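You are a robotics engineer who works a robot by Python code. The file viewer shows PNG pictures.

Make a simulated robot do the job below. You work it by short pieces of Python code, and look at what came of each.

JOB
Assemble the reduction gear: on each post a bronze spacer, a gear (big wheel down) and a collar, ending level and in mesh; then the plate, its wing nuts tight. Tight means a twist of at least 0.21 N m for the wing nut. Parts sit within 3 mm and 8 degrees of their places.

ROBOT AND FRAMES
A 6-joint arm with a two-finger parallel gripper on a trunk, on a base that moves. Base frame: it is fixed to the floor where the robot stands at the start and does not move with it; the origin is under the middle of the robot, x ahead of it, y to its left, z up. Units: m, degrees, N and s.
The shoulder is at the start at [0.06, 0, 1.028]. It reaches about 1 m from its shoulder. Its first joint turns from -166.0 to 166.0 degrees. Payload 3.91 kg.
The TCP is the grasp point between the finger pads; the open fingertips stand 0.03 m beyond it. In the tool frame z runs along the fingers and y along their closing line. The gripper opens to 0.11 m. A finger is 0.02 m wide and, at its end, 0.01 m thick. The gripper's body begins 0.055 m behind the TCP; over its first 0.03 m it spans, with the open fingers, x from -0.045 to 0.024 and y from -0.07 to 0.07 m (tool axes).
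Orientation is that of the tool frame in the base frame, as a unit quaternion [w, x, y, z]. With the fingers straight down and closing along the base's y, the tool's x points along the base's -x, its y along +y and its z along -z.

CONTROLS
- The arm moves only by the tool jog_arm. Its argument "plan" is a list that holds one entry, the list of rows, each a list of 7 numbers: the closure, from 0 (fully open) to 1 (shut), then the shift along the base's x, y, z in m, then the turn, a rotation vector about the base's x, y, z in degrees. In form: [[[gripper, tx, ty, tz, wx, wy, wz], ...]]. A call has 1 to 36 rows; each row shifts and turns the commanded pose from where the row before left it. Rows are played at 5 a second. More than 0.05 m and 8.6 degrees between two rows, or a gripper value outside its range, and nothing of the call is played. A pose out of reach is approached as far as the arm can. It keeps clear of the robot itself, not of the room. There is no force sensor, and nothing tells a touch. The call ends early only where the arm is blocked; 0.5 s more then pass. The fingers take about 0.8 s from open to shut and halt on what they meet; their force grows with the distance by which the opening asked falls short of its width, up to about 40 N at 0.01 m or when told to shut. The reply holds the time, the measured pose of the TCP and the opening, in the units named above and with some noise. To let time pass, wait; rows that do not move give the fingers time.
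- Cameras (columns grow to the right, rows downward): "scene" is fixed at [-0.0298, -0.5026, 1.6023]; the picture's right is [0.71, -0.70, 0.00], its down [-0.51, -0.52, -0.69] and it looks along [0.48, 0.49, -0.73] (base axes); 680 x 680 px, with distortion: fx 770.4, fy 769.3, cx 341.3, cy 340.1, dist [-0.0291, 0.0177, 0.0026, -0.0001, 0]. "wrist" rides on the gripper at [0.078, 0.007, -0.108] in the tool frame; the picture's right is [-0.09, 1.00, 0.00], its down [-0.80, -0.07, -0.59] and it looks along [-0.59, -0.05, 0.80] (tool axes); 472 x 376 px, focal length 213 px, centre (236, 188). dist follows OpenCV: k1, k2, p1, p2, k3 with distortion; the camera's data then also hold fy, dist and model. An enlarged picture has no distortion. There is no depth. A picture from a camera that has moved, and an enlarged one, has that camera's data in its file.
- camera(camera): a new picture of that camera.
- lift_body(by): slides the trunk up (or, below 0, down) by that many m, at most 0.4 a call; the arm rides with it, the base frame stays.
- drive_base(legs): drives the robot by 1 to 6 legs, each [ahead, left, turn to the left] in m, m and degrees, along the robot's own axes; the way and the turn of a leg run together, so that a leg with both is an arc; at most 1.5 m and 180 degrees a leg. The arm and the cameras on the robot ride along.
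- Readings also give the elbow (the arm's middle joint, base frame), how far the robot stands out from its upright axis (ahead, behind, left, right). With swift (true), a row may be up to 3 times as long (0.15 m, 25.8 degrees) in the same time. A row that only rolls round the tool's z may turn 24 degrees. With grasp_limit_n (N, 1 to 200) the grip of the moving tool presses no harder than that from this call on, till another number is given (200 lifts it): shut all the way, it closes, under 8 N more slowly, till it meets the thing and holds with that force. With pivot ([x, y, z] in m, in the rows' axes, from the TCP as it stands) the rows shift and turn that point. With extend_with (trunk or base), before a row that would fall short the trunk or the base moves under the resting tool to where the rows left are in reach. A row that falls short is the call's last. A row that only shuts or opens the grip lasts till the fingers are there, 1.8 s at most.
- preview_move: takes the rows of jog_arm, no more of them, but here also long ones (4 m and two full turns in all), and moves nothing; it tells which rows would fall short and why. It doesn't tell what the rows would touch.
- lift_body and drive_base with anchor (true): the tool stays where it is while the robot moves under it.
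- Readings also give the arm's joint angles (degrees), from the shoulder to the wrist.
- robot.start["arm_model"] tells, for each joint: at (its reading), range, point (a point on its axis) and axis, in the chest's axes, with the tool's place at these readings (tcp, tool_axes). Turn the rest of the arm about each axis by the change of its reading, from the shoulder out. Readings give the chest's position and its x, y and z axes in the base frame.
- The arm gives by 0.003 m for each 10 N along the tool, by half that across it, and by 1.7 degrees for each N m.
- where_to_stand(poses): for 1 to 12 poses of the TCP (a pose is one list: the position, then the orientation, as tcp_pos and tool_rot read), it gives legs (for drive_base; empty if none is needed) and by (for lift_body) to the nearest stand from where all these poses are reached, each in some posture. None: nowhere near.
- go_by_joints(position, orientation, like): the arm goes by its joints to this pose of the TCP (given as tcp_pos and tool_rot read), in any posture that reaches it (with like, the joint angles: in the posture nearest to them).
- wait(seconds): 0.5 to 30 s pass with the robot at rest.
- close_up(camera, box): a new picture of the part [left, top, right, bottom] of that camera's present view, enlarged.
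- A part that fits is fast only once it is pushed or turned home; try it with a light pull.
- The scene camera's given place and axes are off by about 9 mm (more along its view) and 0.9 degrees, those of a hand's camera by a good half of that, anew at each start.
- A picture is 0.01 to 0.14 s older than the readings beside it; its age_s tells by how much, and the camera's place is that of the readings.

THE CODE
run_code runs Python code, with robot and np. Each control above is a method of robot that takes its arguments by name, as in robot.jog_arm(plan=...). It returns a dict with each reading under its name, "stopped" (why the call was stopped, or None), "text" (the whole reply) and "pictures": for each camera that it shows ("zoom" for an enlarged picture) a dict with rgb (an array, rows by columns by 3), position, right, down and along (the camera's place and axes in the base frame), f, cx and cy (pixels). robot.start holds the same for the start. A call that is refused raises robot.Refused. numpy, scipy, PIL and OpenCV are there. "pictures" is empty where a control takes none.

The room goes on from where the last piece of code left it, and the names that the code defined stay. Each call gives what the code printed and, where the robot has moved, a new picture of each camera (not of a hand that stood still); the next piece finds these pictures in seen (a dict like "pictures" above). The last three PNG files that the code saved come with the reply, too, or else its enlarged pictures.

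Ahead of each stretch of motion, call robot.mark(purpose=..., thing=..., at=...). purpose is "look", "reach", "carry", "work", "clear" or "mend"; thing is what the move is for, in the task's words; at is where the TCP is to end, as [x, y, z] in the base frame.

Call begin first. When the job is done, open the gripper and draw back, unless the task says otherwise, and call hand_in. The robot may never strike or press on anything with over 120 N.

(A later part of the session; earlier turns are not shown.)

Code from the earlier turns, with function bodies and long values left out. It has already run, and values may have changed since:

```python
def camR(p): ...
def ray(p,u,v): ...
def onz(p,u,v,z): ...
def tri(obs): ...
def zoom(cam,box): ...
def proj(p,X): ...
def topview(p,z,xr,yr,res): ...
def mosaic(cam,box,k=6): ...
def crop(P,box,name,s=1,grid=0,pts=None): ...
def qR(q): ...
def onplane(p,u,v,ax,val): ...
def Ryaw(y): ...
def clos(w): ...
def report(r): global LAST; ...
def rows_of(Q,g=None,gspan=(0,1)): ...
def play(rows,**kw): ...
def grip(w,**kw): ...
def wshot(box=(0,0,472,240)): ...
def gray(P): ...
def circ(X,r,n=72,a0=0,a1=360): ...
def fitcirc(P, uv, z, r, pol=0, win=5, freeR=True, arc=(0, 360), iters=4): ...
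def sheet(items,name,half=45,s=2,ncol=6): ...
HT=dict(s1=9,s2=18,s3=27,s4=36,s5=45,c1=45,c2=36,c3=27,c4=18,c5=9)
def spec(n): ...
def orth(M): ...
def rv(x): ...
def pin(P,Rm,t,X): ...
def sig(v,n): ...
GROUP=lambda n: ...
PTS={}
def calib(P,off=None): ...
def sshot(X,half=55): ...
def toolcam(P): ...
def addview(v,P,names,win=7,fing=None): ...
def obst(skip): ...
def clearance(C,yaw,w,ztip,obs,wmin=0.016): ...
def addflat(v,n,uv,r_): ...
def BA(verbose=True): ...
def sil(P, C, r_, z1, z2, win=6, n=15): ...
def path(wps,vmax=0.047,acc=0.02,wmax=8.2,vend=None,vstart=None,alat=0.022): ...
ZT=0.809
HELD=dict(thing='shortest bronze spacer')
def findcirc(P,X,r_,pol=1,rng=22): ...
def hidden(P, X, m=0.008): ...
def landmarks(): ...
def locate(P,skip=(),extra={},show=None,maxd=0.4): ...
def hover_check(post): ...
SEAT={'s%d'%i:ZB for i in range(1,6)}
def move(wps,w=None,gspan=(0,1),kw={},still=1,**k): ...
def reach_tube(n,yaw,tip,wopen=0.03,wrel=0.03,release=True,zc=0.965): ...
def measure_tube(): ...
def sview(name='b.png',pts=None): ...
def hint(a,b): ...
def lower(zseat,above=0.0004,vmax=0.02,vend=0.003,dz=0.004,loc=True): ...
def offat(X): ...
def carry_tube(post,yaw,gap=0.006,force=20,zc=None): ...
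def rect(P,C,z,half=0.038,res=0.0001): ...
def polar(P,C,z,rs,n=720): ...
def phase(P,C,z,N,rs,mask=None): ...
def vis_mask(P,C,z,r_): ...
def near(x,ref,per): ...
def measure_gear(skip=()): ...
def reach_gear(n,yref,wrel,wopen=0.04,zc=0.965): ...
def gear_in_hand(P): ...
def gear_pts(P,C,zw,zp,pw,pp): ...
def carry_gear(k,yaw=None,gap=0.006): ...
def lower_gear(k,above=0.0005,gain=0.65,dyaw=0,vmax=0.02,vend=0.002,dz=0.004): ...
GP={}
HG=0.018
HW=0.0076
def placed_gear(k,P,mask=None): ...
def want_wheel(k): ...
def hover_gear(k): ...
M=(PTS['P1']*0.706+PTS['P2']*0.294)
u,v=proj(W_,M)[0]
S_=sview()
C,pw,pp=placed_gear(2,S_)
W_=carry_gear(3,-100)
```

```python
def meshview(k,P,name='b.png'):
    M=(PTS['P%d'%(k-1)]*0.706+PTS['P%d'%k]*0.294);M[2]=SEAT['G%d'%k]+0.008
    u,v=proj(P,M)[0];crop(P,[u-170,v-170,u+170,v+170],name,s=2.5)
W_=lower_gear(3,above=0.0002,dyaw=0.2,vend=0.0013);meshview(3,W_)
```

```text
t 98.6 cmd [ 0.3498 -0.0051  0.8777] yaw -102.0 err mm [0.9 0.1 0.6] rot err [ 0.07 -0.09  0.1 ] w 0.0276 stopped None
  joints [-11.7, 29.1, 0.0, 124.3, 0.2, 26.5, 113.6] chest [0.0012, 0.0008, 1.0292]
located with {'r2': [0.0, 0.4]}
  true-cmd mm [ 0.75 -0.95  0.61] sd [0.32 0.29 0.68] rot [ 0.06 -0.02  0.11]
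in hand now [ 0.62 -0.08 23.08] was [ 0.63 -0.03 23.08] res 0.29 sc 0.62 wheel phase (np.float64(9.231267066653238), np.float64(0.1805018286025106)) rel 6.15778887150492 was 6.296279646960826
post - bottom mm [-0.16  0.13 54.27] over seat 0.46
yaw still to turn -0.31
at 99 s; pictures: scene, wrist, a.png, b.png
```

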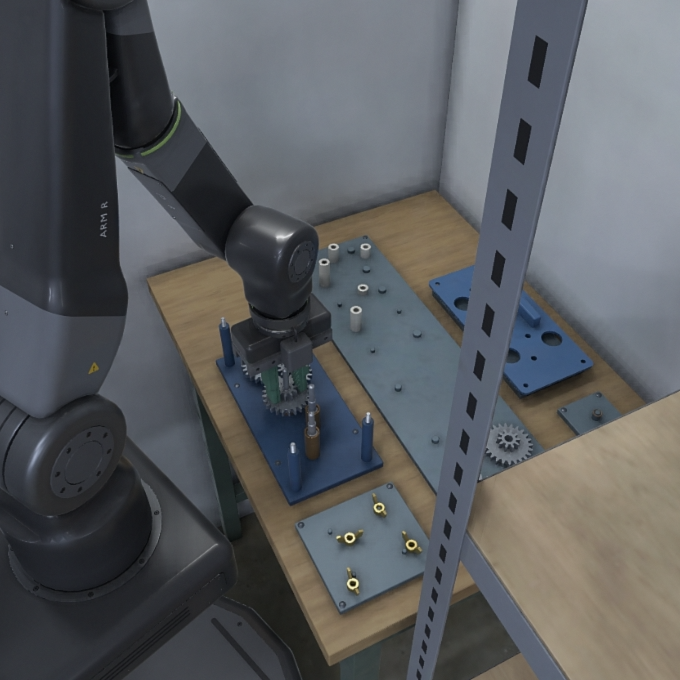

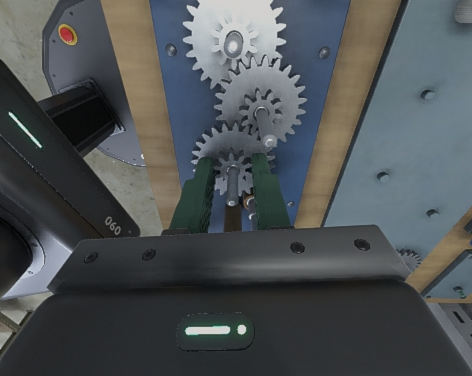

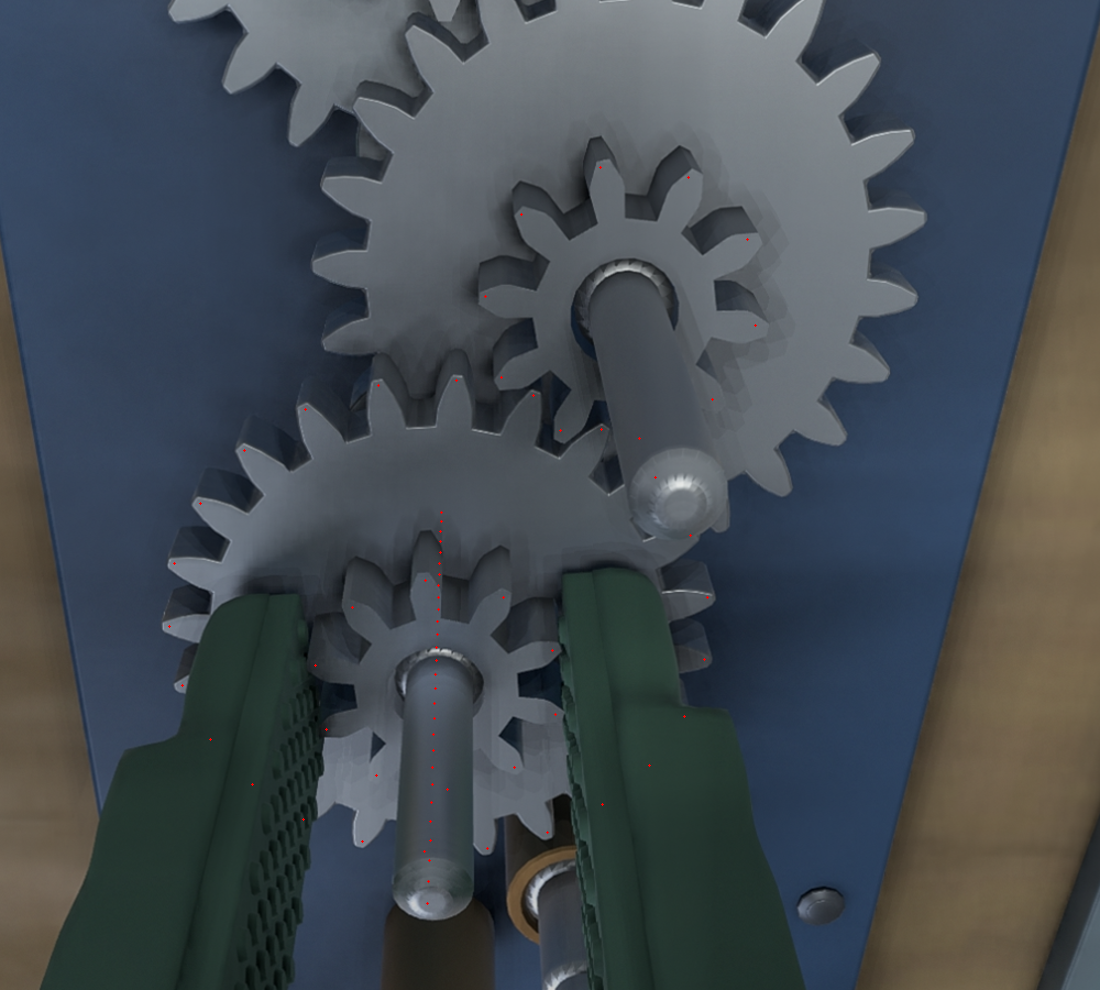

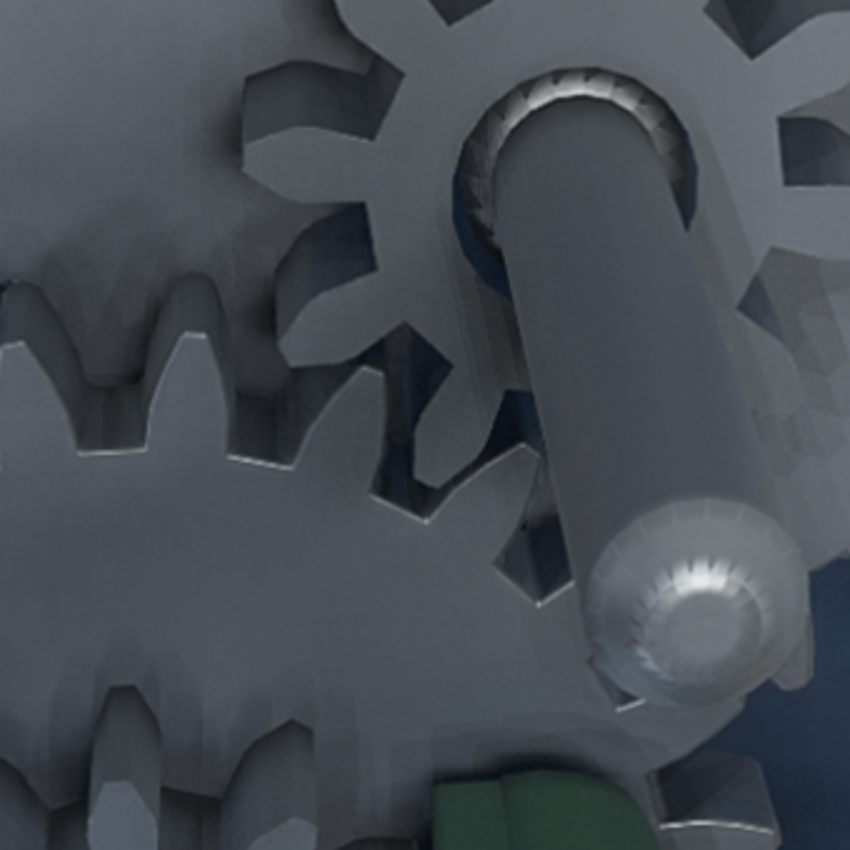

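```python
W_=reach_gear('g4',-90,0.038,wopen=0.038)
S_=sview();C,pw,pp=placed_gear(3,S_);GP[3]=near(pw,pp,3)
crop(S_,[50,200,700,850],'b.png',s=1.5,pts=proj(S_,gear_pts(S_,C,SEAT['G3']+HW,SEAT['G3']+HG,pw,pp)))
print(GP,want_wheel(4))
```

```text
t 99.4 cmd [ 0.3498 -0.0051  0.8777] yaw -102.0 err mm [ 1.2 -1.3  1.6] rot err [ 0.07 -0.09  0.1 ] w 0.0374 stopped None
  joints [-11.6, 29.2, 0.0, 124.3, 0.2, 26.5, 113.5] chest [0.0011, 0.0006, 1.0292]
t 103.5 cmd [ 0.5087 -0.2391  0.8488] yaw -83.7 err mm [ 0.8 -0.9  0.2] rot err [ 0.09 -0.08 -0.22] w 0.0374 stopped None
  joints [20.8, 48.6, 0.0, 87.5, 0.2, 43.8, 63.0] chest [0.0018, -0.001, 1.0285]
located with {'g5': [-0.2, 0.0]}
  true-cmd mm [ 0.05 -0.85  0.54] sd [0.42 0.48 0.59] rot [ 0.12  0.01 -0.18]
seen [ 0.5089 -0.2397  0.8265] map [ 0.5092 -0.2399  0.8265] r 5.31 res 0.03 sc 0.93 in tool mm [ 0.19  0.18 22.8 ] wheel (np.float64(12.470867934159777), np.float64(0.16419990195840015)) pinion (np.float64(24.383128566831562), np.float64(0.06681396426383804)) rel. to hand 6.3519510621167115 0.26421169478850004
gear 3 centre off mm -0.3 0.3 wheel [9.27 0.26] pinion [6.5  0.19] diff mod 3 -0.22
{1: np.float64(36.02488359610771), 2: np.float64(13.331212927194823), 3: np.float64(6.272684604974458)} 7.655511151264605
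at 104 s; pictures: scene, wrist, a.png, b.png
```

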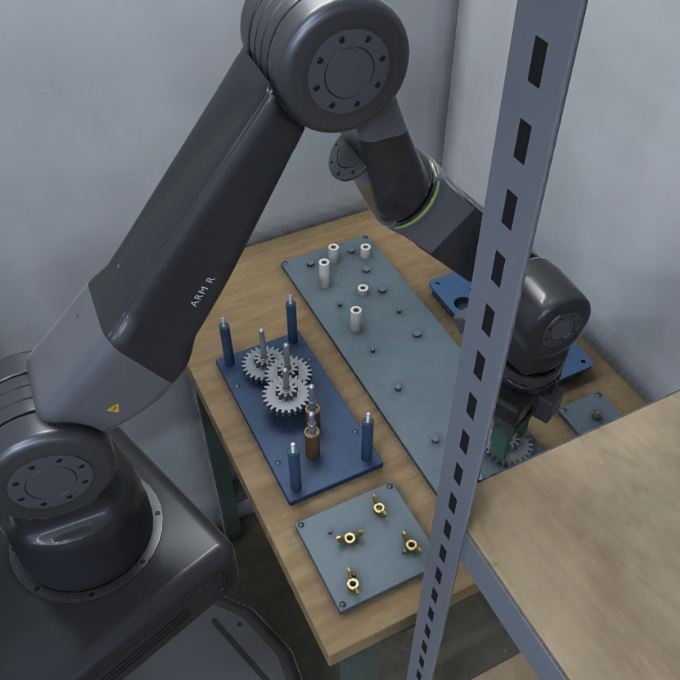

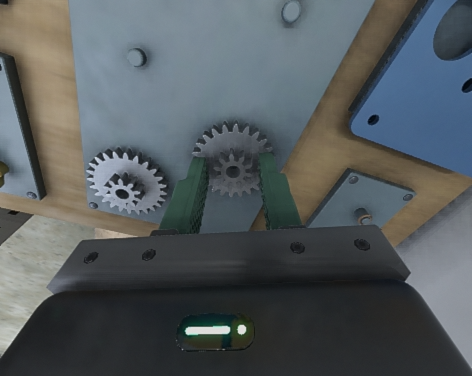

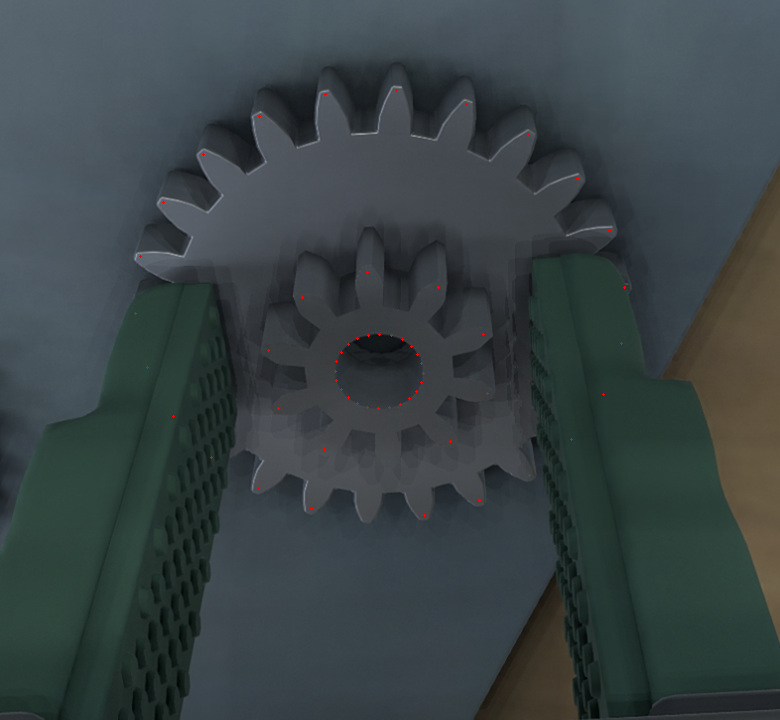

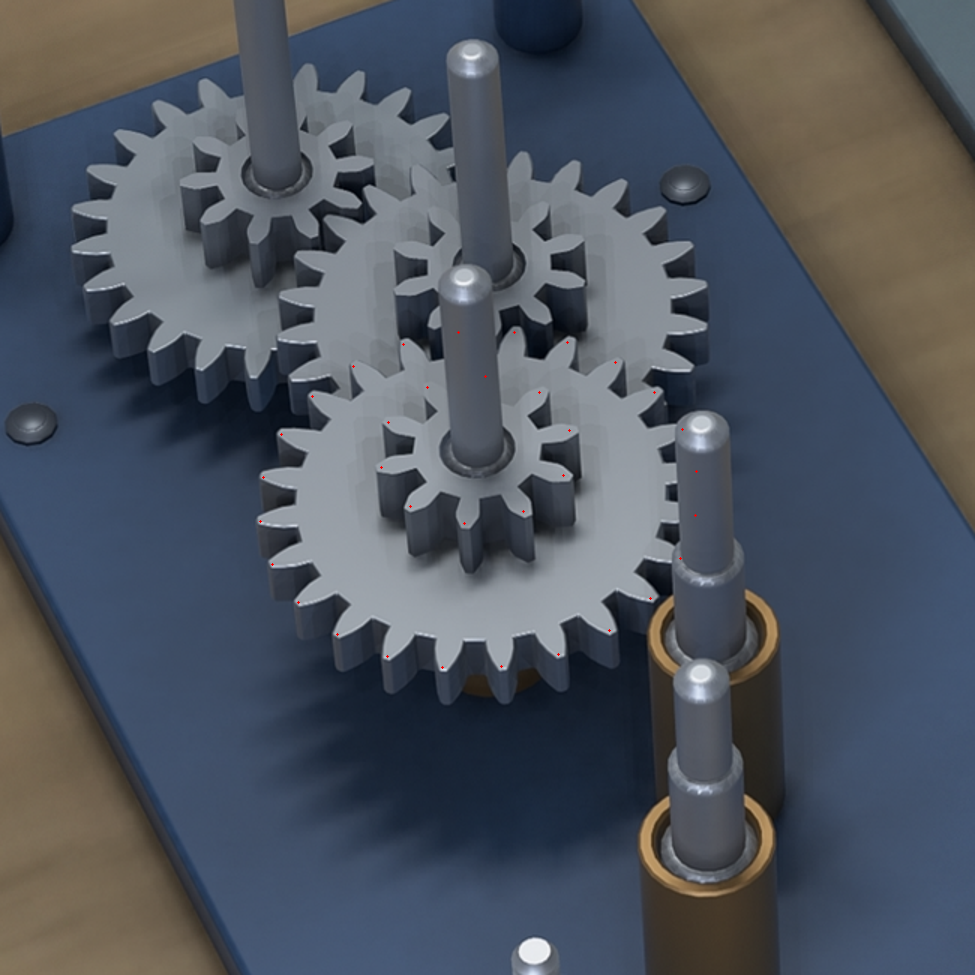

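```python
WG4=W_
GP[3]-=0.7
W_=carry_gear(4,-72)
```

```text
t 104.5 cmd [ 0.5087 -0.2391  0.8488] yaw -83.7 err mm [0.4 0.1 0.5] rot err [ 0.24  0.09 -0.14] w 0.0271 stopped None
  joints [20.7, 48.8, 0.0, 87.3, 0.2, 43.9, 62.9] chest [0.0018, -0.0011, 1.0285]
located with {'g5': [-0.0, -0.0]}
  true-cmd mm [0.23 0.16 0.56] sd [0.36 0.43 0.51] rot [ 0.18  0.02 -0.14]
seen [ 0.509  -0.2398  0.8265] map [ 0.5092 -0.2399  0.8265] r 5.32 res 0.24 sc 0.93 in tool mm [-0.91 -0.08 22.82] wheel (np.float64(11.984818879890067), np.float64(0.170902505197799)) pinion (np.float64(23.021615426213653), np.float64(0.06005572903132799)) rel. to hand 5.825577314285397 -1.137626139391017
t 108.6 cmd [ 0.3551 -0.0456  0.9381] yaw -72.9 err mm [1.3 0.6 0.9] rot err [ 0.18 -0.14 -0.13] w 0.0271 stopped None
  joints [-3.6, 19.5, 0.0, 120.1, 0.1, 40.3, 76.5] chest [0.0012, -0.0, 1.029]
located with {'c2': [-0.2, -0.0], 'r2': [1.3, 0.5], 'r4': [-0.5, 1.1], 'D': [-0.1, -0.3]}
  true-cmd mm [ 0.8  -1.13  0.77] sd [0.23 0.28 0.19] rot [ 0.13 -0.11 -0.1 ]
in hand now [-0.94 -0.06 22.82] was [-0.91 -0.08 22.82] res 0.24 sc 0.72 wheel phase (np.float64(7.316732363260642), np.float64(0.1768210316226845)) rel 5.293412123049123 was 5.825577314285397
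post - bottom mm [-0.38  0.24 -6.47] over seat 52.20
yaw still to turn 0.10
at 109 s; pictures: scene, wrist, a.png
```

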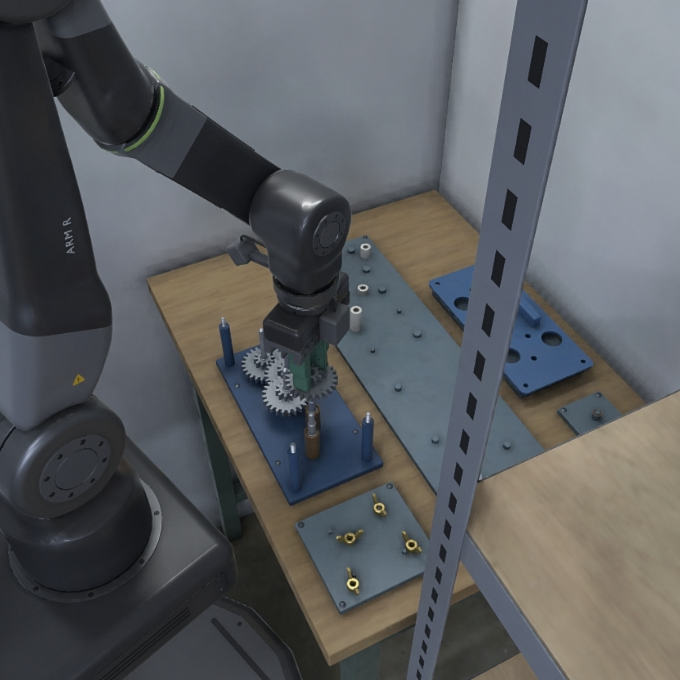

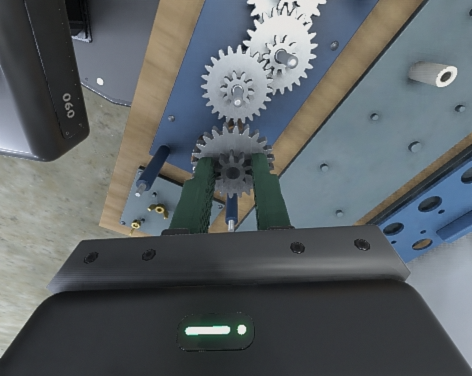

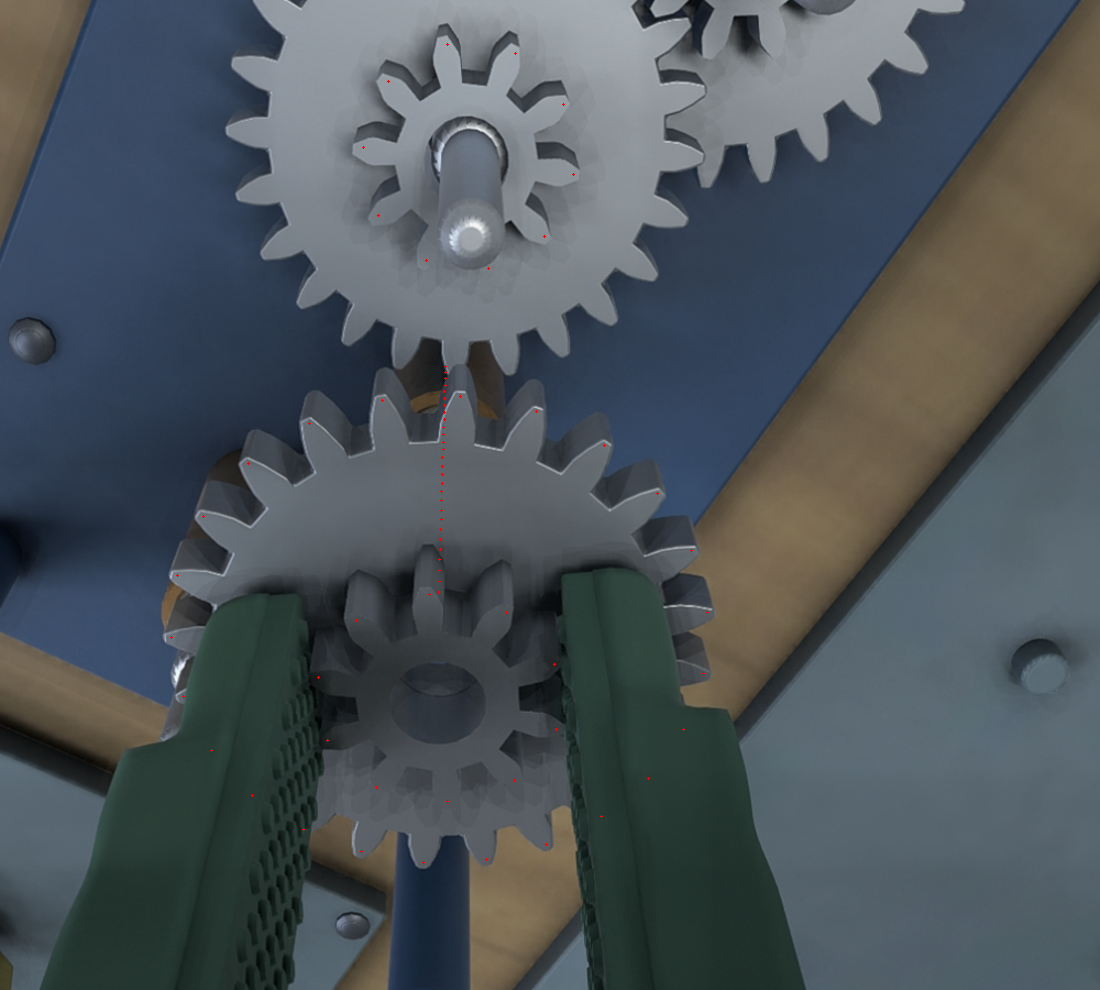

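```python
HELD['pw']=5.5
W_=lower_gear(4,above=0.0002,dyaw=0.4,vend=0.0013);meshview(4,W_)
```

```text
t 111.0 cmd [ 0.3548 -0.0455  0.886 ] yaw -72.5 err mm [ 1.5 -1.5  1.4] rot err [ 0.09 -0.07  0.04] w 0.0271 stopped None
  joints [-3.5, 28.2, 0.0, 122.5, 0.3, 29.2, 75.6] chest [0.0013, 0.0003, 1.029]
located with {'r2': [0.1, 0.0], 'r4': [-0.4, -0.1]}
  true-cmd mm [ 1.03 -1.3   1.48] sd [0.25 0.21 0.34] rot [ 0.13 -0.13  0.08]
in hand now [-0.78 -0.13 22.82] was [-0.91 -0.08 22.82] res 0.71 sc 0.53 wheel phase (np.float64(7.854881092641668), np.float64(0.17222587661876546)) rel 5.251072594130463 was 5.5
post - bottom mm [-0.39  0.25 44.82] over seat 0.92
yaw still to turn -0.16
at 111 s; pictures: scene, wrist, a.png, b.png
```

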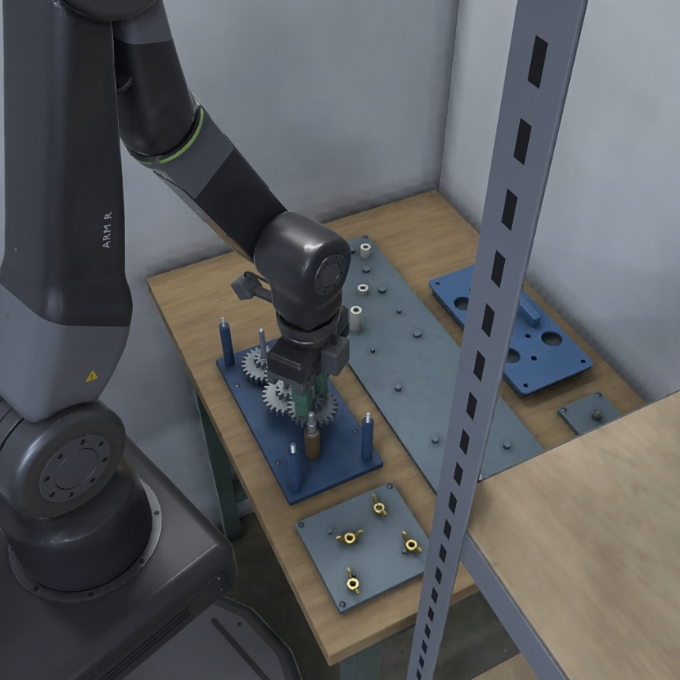

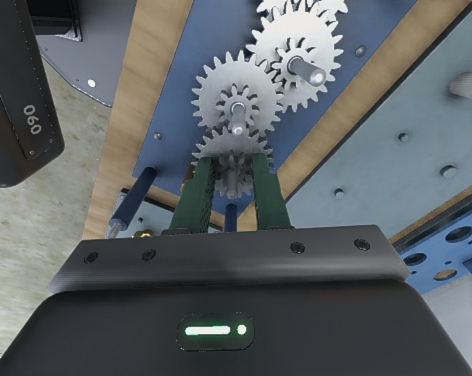

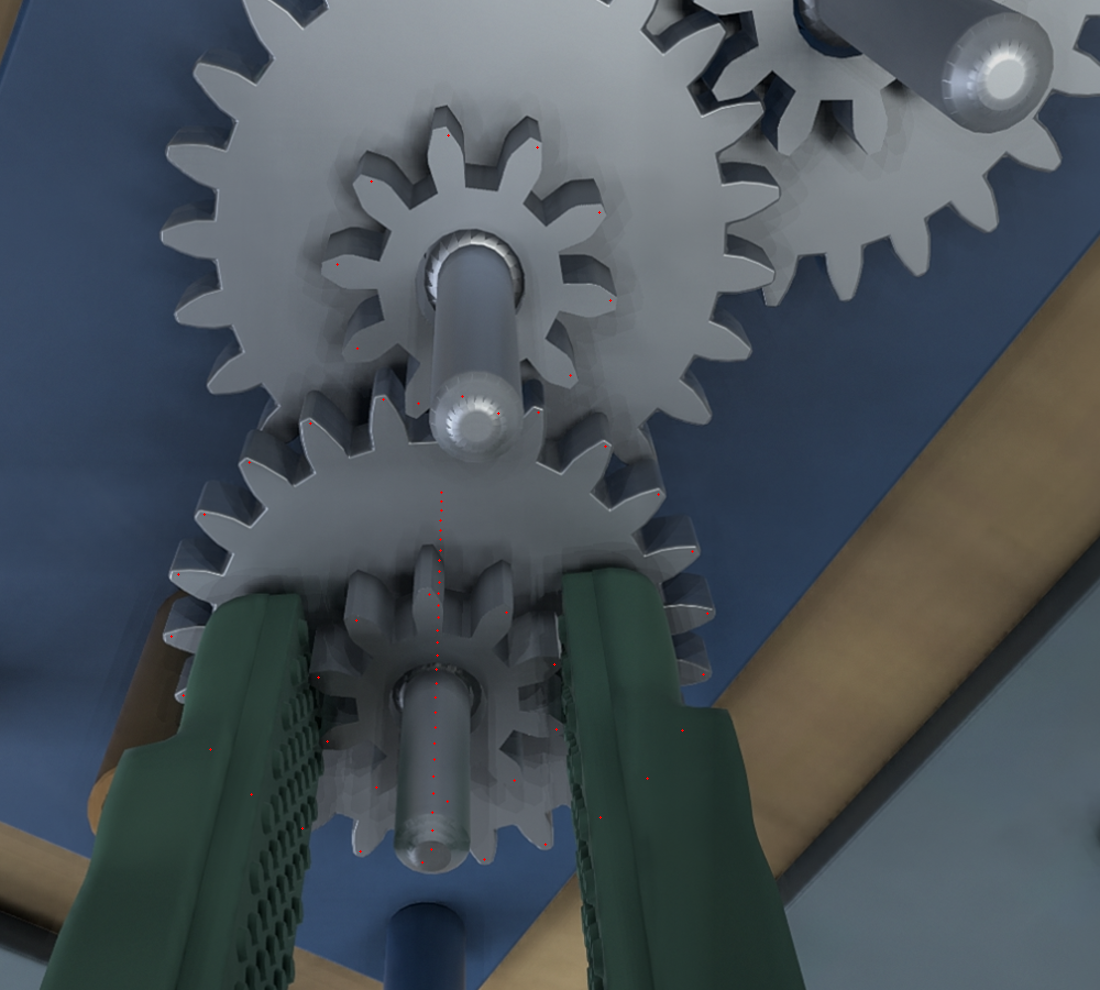

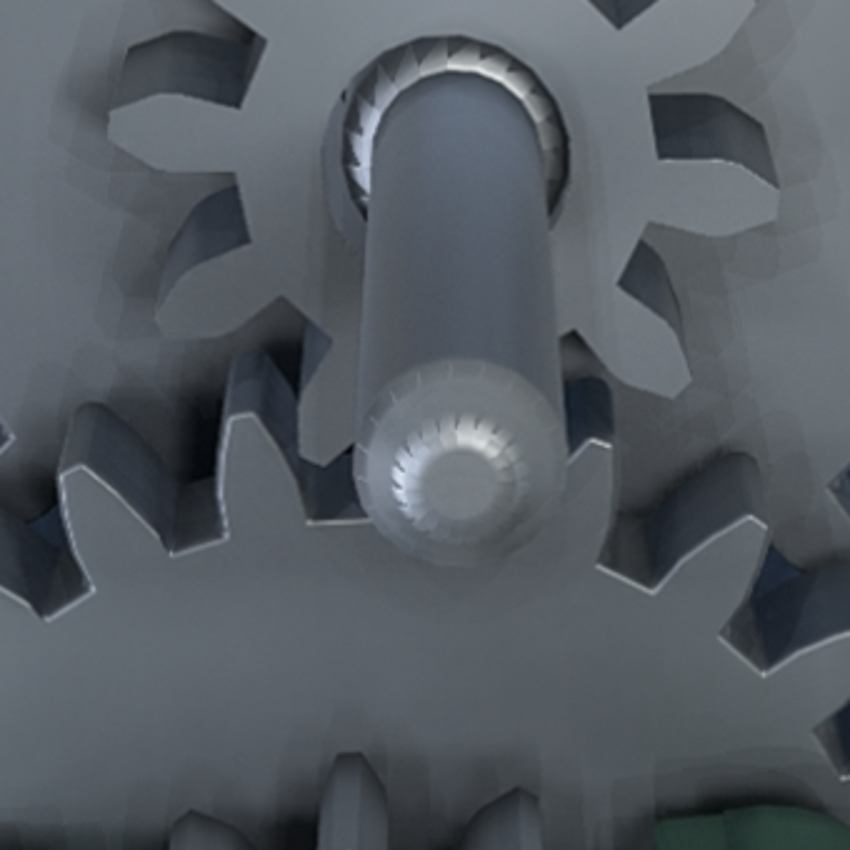

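```python
W_=reach_gear('g5',-100,0.038,wopen=0.038)
S_=sview();C,pw,pp=placed_gear(4,S_);GP[4]=near(pw,pp,3)
crop(S_,[130,300,780,950],'b.png',s=1.5,pts=proj(S_,gear_pts(S_,C,SEAT['G4']+HW,SEAT['G4']+HG,pw,pp)))
print(GP,want_wheel(5))
```

```text
t 111.8 cmd [ 0.3548 -0.0455  0.886 ] yaw -72.5 err mm [ 0.5 -1.4  1.6] rot err [ 0.12 -0.23  0.04] w 0.0375 stopped None
  joints [-3.3, 28.3, 0.0, 122.5, 0.3, 29.1, 75.5] chest [0.0013, -0.0, 1.0289]
t 115.8 cmd [ 0.4217 -0.2617  0.8488] yaw -100.1 err mm [ 0.7 -0.8  0.4] rot err [ 0.16 -0.01  0.12] w 0.0375 stopped None
  joints [27.6, 44.2, 0.0, 98.6, 0.2, 37.2, 72.3] chest [-0.0002, -0.001, 1.0274]
located with {'n1': [0.1, -0.3]}
  true-cmd mm [ 0.83 -0.47  0.31] sd [0.42 0.2  0.63] rot [0.25 0.01 0.19]
seen [ 0.4228 -0.2628  0.8265] map [ 0.4222 -0.2625  0.8265] r 5.35 res 0.02 sc 1.00 in tool mm [-0.74  0.38 22.59] wheel (np.float64(2.4249025145908503), np.float64(0.16656100269373303)) pinion (np.float64(8.202203115624481), np.float64(0.08580398254097998)) rel. to hand -2.6613725186619064 0.11592808237172392
gear 4 centre off mm 0.6 -0.0 wheel [8.23 0.26] pinion [35.11  0.21] diff mod 3 0.12
{1: np.float64(36.02488359610771), 2: np.float64(13.331212927194823), 3: np.float64(5.572684604974458), 4: np.float64(35.228474144864364)} 14.528652581629089
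at 116 s; pictures: scene, wrist, a.png, b.png
```

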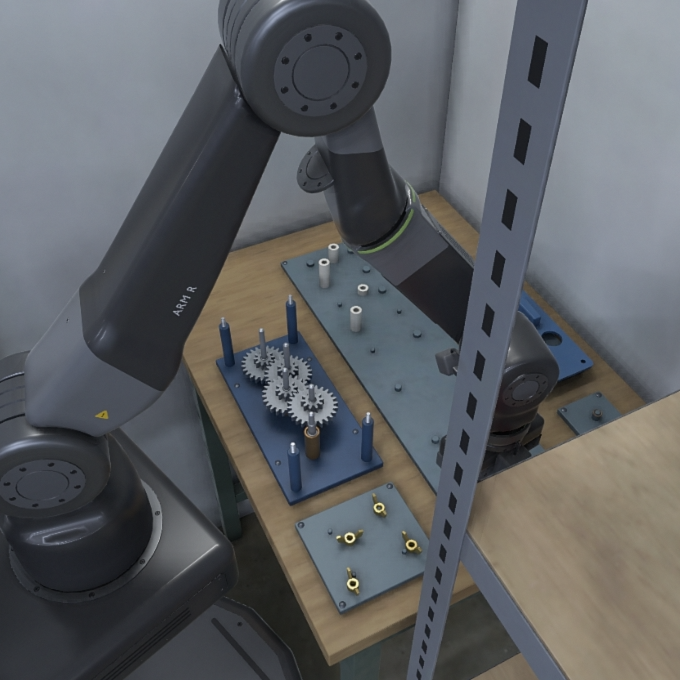

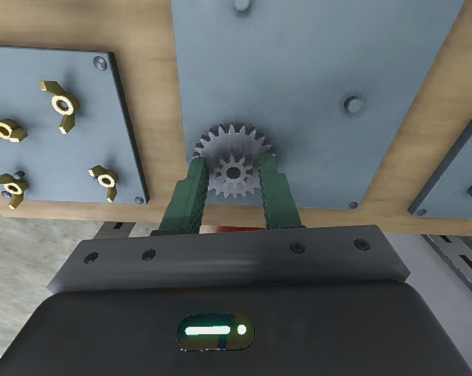

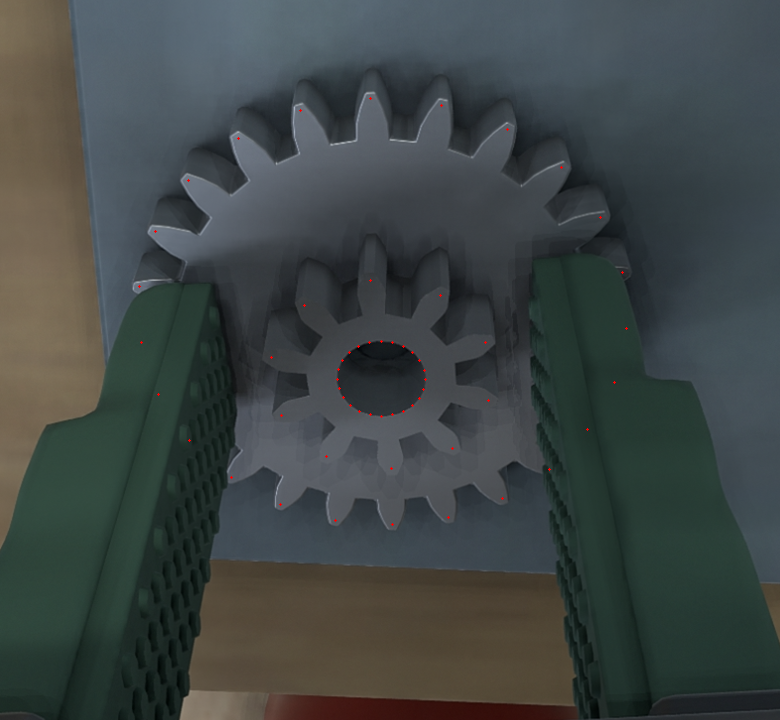

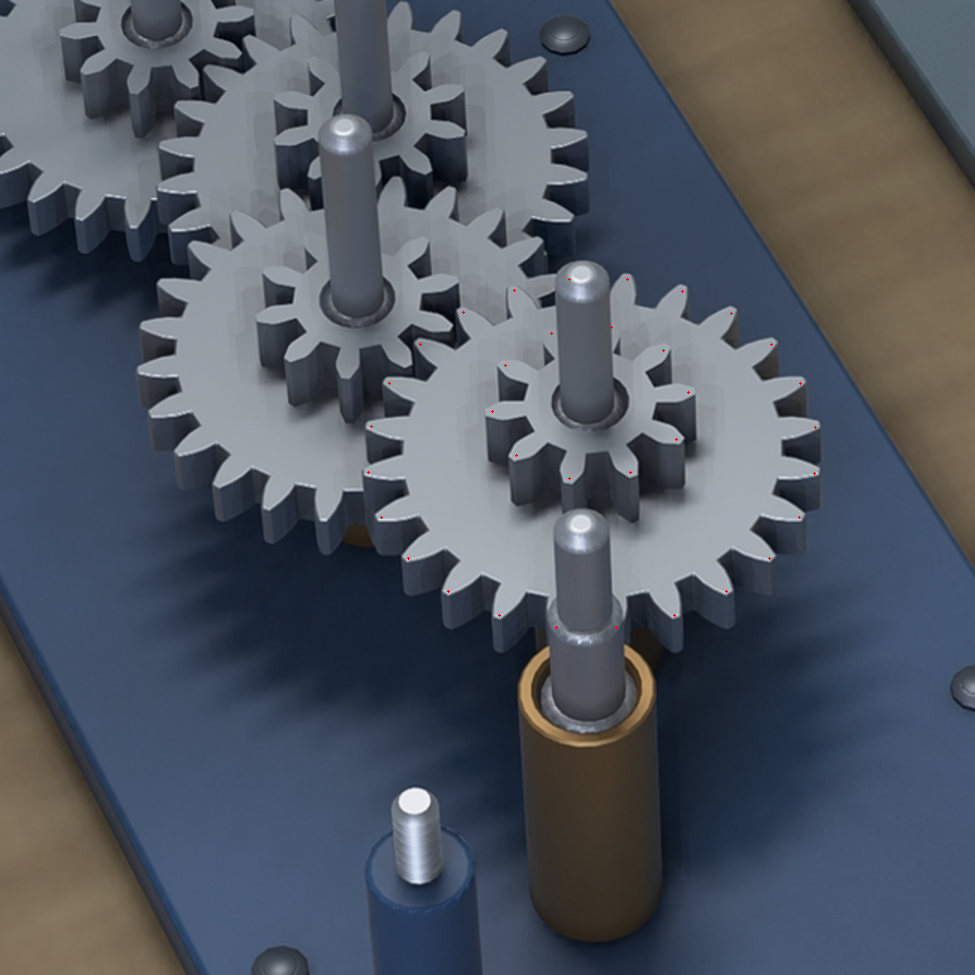

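```python
WG5=W_
GP[4]+=1.2
W_=carry_gear(5,-98)
```

```text
t 117.0 cmd [ 0.4217 -0.2617  0.8488] yaw -100.1 err mm [ 1.  -0.8  0.9] rot err [0.09 0.07 0.12] w 0.0276 stopped None
  joints [27.5, 44.2, 0.0, 98.6, 0.1, 37.3, 72.4] chest [-0.0003, -0.0009, 1.0274]
located with {'n1': [-0.1, -0.3]}
  true-cmd mm [ 0.97 -0.2   0.91] sd [0.41 0.2  0.62] rot [0.24 0.05 0.19]
seen [ 0.4224 -0.2628  0.8265] map [ 0.4222 -0.2625  0.8265] r 5.35 res 0.24 sc 1.00 in tool mm [-1.08 -0.08 23.19] wheel (np.float64(2.419233835686511), np.float64(0.17834643966895006)) pinion (np.float64(7.887833524089639), np.float64(0.07449001307963511)) rel. to hand -2.6751400690302063 -0.20654038062707514
t 120.7 cmd [ 0.3268 -0.0764  0.9384] yaw -103.3 err mm [ 2.8 -2.4  1.2] rot err [0.18 0.14 0.13] w 0.0276 stopped None
  joints [2.9, 17.5, 0.0, 122.9, 0.2, 39.8, 100.1] chest [0.0012, -0.0002, 1.0283]
located with {'r3': [-1.2, -1.3], 'r4': [0.4, 1.0]}
  true-cmd mm [ 2.04 -2.19  0.87] sd [0.37 0.35 0.66] rot [0.19 0.18 0.18]
in hand now [-1.09 -0.07 23.19] was [-1.08 -0.08 23.19] res 0.01 sc 1.00 wheel phase (np.float64(13.969703466043379), np.float64(0.17963184471849628)) rel -2.918603934424425 was -2.6751400690302063
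post - bottom mm [-1.41  1.25 -6.57] over seat 43.24
yaw still to turn -0.18
at 121 s; pictures: scene, wrist, a.png
```

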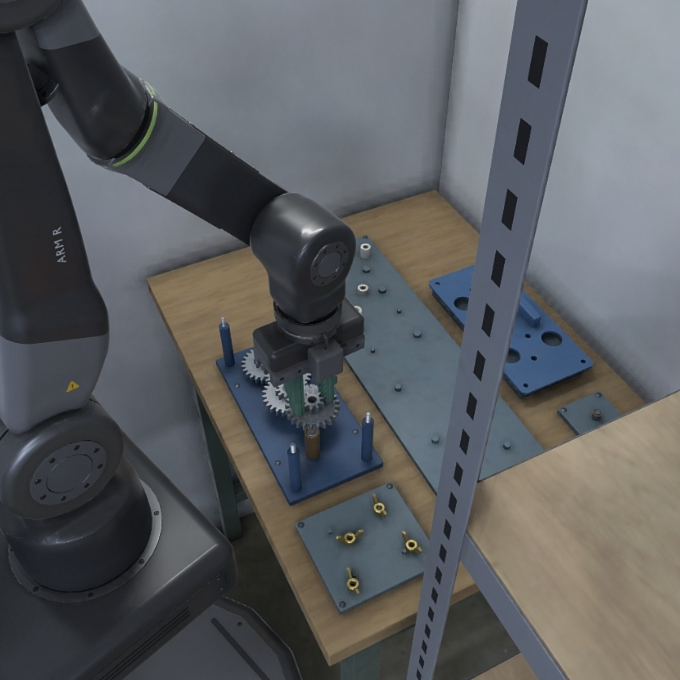

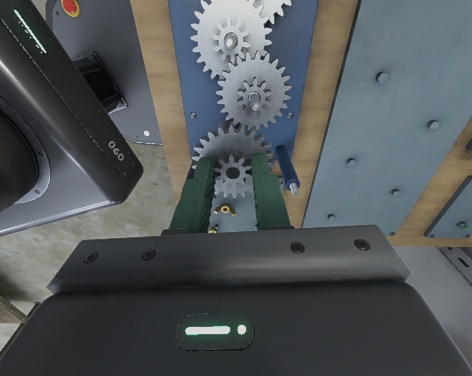

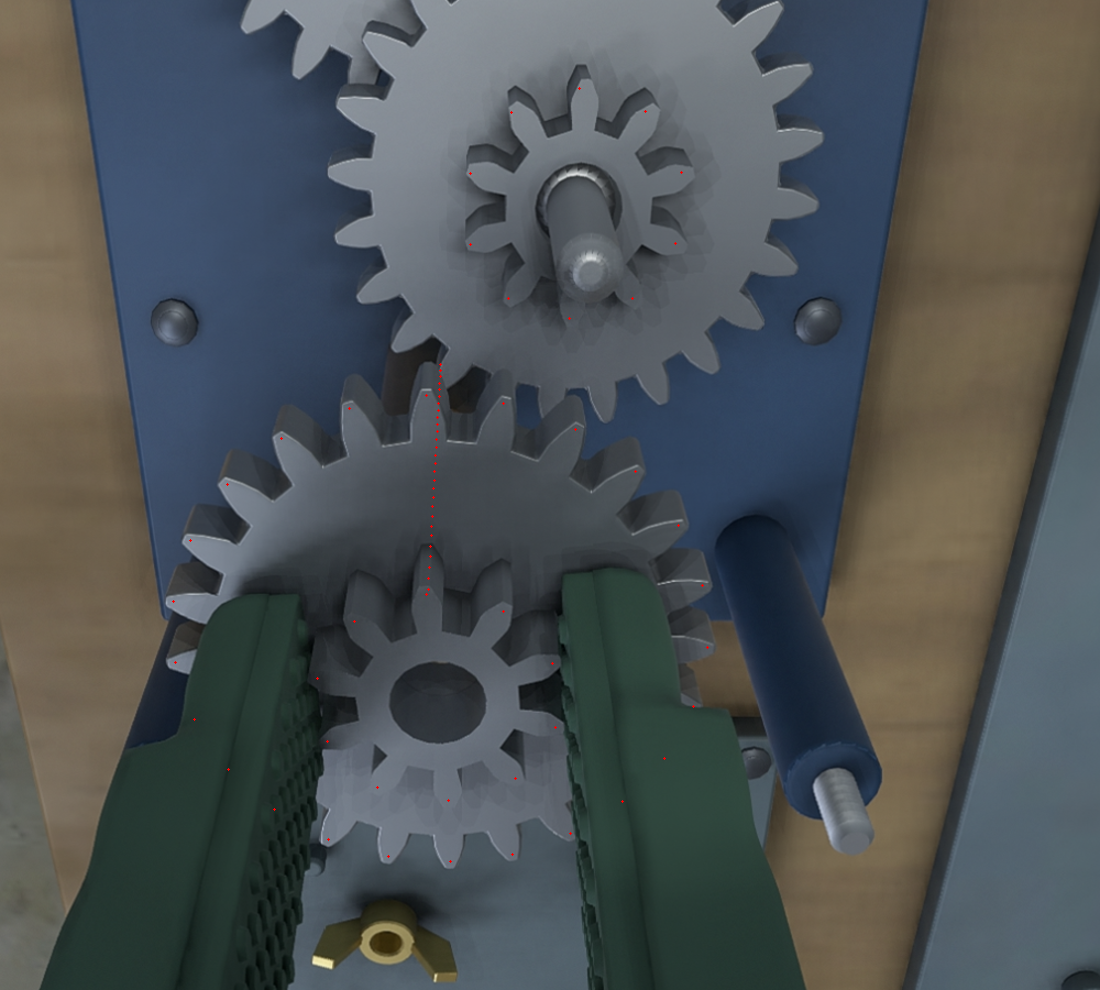

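```python
HELD['pw']=-2.8
W_=lower_gear(5,above=0.012,gain=0.6,vend=0.004);meshview(5,W_)
```

```text
t 122.1 cmd [ 0.326  -0.0757  0.9071] yaw -103.3 err mm [ 1.3 -1.4  0.9] rot err [0.18 0.14 0.22] w 0.0276 stopped None
  joints [2.5, 22.7, 0.0, 125.1, 0.0, 32.3, 100.6] chest [0.0015, -0.0003, 1.0282]
located with {'r3': [0.2, -0.8], 'r4': [-0.2, 1.2]}
  true-cmd mm [ 1.3  -1.66  1.08] sd [0.26 0.31 0.52] rot [0.09 0.12 0.15]
in hand now [-1.07 -0.06 23.19] was [-1.08 -0.08 23.19] res 0.24 sc 0.83 wheel phase (np.float64(14.38274184757211), np.float64(0.23121117640231692)) rel -2.467817232533963 was -2.8
post - bottom mm [ 0.14  0.04 24.46] over seat 12.21
yaw still to turn -0.02
at 122 s; pictures: scene, wrist, a.png, b.png
```

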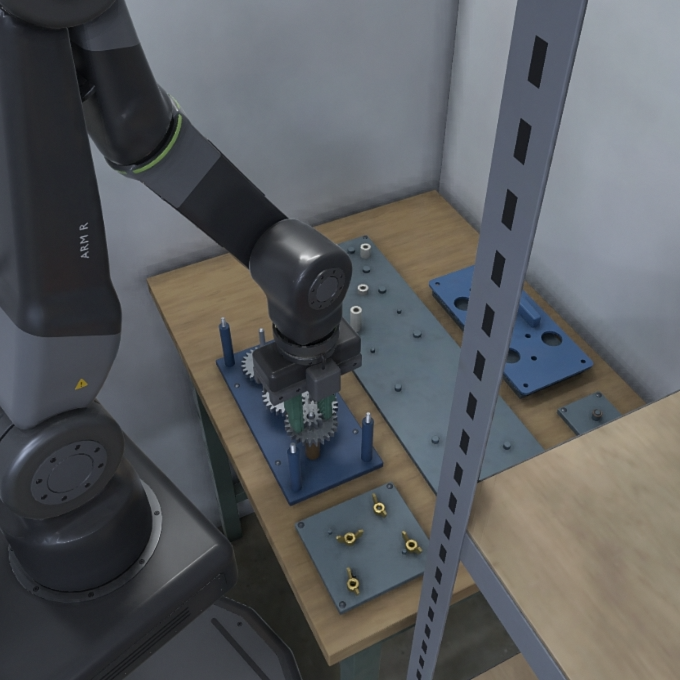

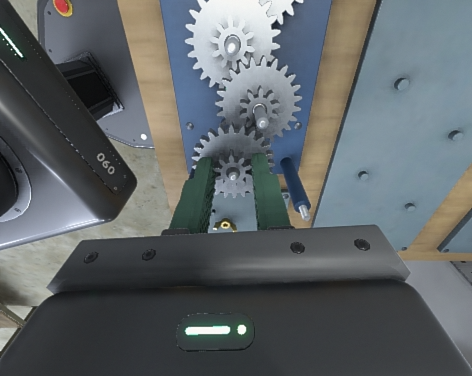

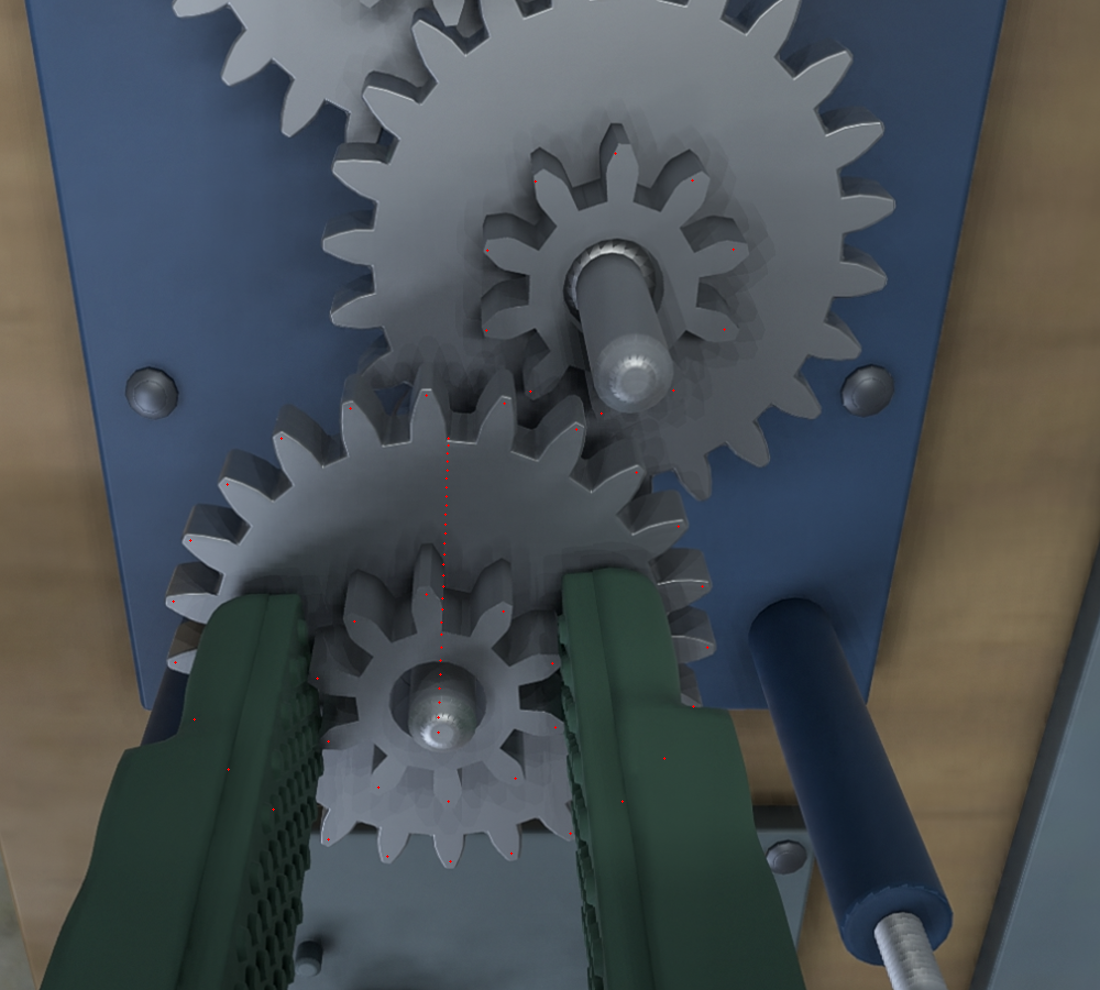

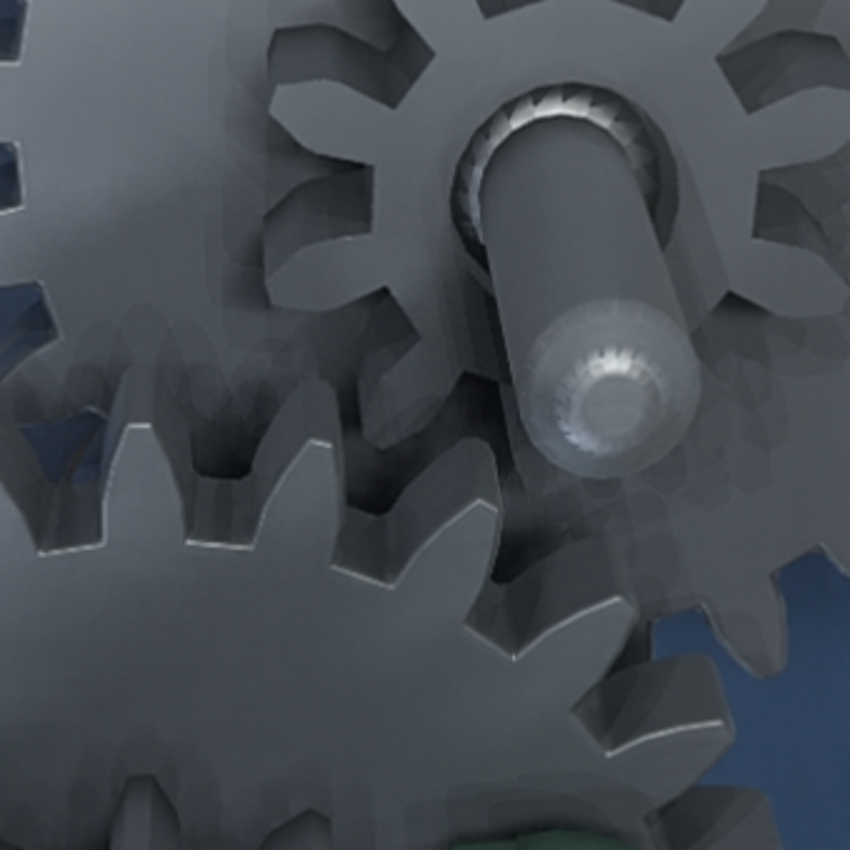

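```python
W_=lower_gear(5,above=0.0003,gain=0.5,vmax=0.005,vend=0.002,dz=0.001);meshview(5,W_)
for n in ['c1','c2','c3','c4','c5']:
    tip=max(HT[n]/1e3-0.014,0.003)
    print(n,PTS[n],[(y,round(min(99,clearance(PTS[n],y,0.028,ZT+tip,obst(n))[0]*1e3))) for y in range(-110,0,10)])
```

```text
t 123.4 cmd [ 0.326  -0.0757  0.8952] yaw -103.3 err mm [ 2.3 -1.7  0.5] rot err [0.11 0.23 0.22] w 0.0276 stopped None
  joints [2.7, 25.0, 0.0, 125.4, 0.2, 29.8, 100.3] chest [0.0012, -0.0001, 1.0283]
located with {'r3': [-0.4, -1.1], 'r4': [-0.1, 1.4]}
  true-cmd mm [ 1.25 -1.81  0.47] sd [0.27 0.3  0.49] rot [0.14 0.32 0.18]
in hand now [-1.08 -0.07 23.19] was [-1.08 -0.08 23.19] res 0.22 sc 0.71 wheel phase (np.float64(14.532288115395838), np.float64(0.18710213921661004)) rel -2.3545764585452558 was -2.8
post - bottom mm [ 0.26  0.14 36.99] over seat -0.31
yaw still to turn -0.06
c1 [0.5529 0.14   0.8537] [(-110, 86), (-100, 85), (-90, 81), (-80, 77), (-70, 74), (-60, 72), (-50, 70), (-40, 70), (-30, 70), (-20, 72), (-10, 71)]
c2 [0.5213 0.0411 0.8447] [(-110, 86), (-100, 85), (-90, 81), (-80, 76), (-70, 72), (-60, 68), (-50, 66), (-40, 64), (-30, 64), (-20, 66), (-10, 65)]
c3 [0.6022 0.1717 0.836 ] [(-110, 19), (-100, 18), (-90, 18), (-80, 19), (-70, 19), (-60, 20), (-50, 20), (-40, 19), (-30, 20), (-20, 22), (-10, 26)]
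c4 [0.6462 0.1448 0.827 ] [(-110, 3), (-100, 5), (-90, 7), (-80, 9), (-70, 11), (-60, 9), (-50, 7), (-40, 5), (-30, 3), (-20, 0), (-10, -4)]
c5 [0.5824 0.0873 0.8179] [(-110, -2), (-100, -1), (-90, 3), (-80, 6), (-70, 9), (-60, 12), (-50, 13), (-40, 15), (-30, 14), (-20, 12), (-10, 10)]
at 123 s; pictures: scene, wrist, a.png, b.png
```

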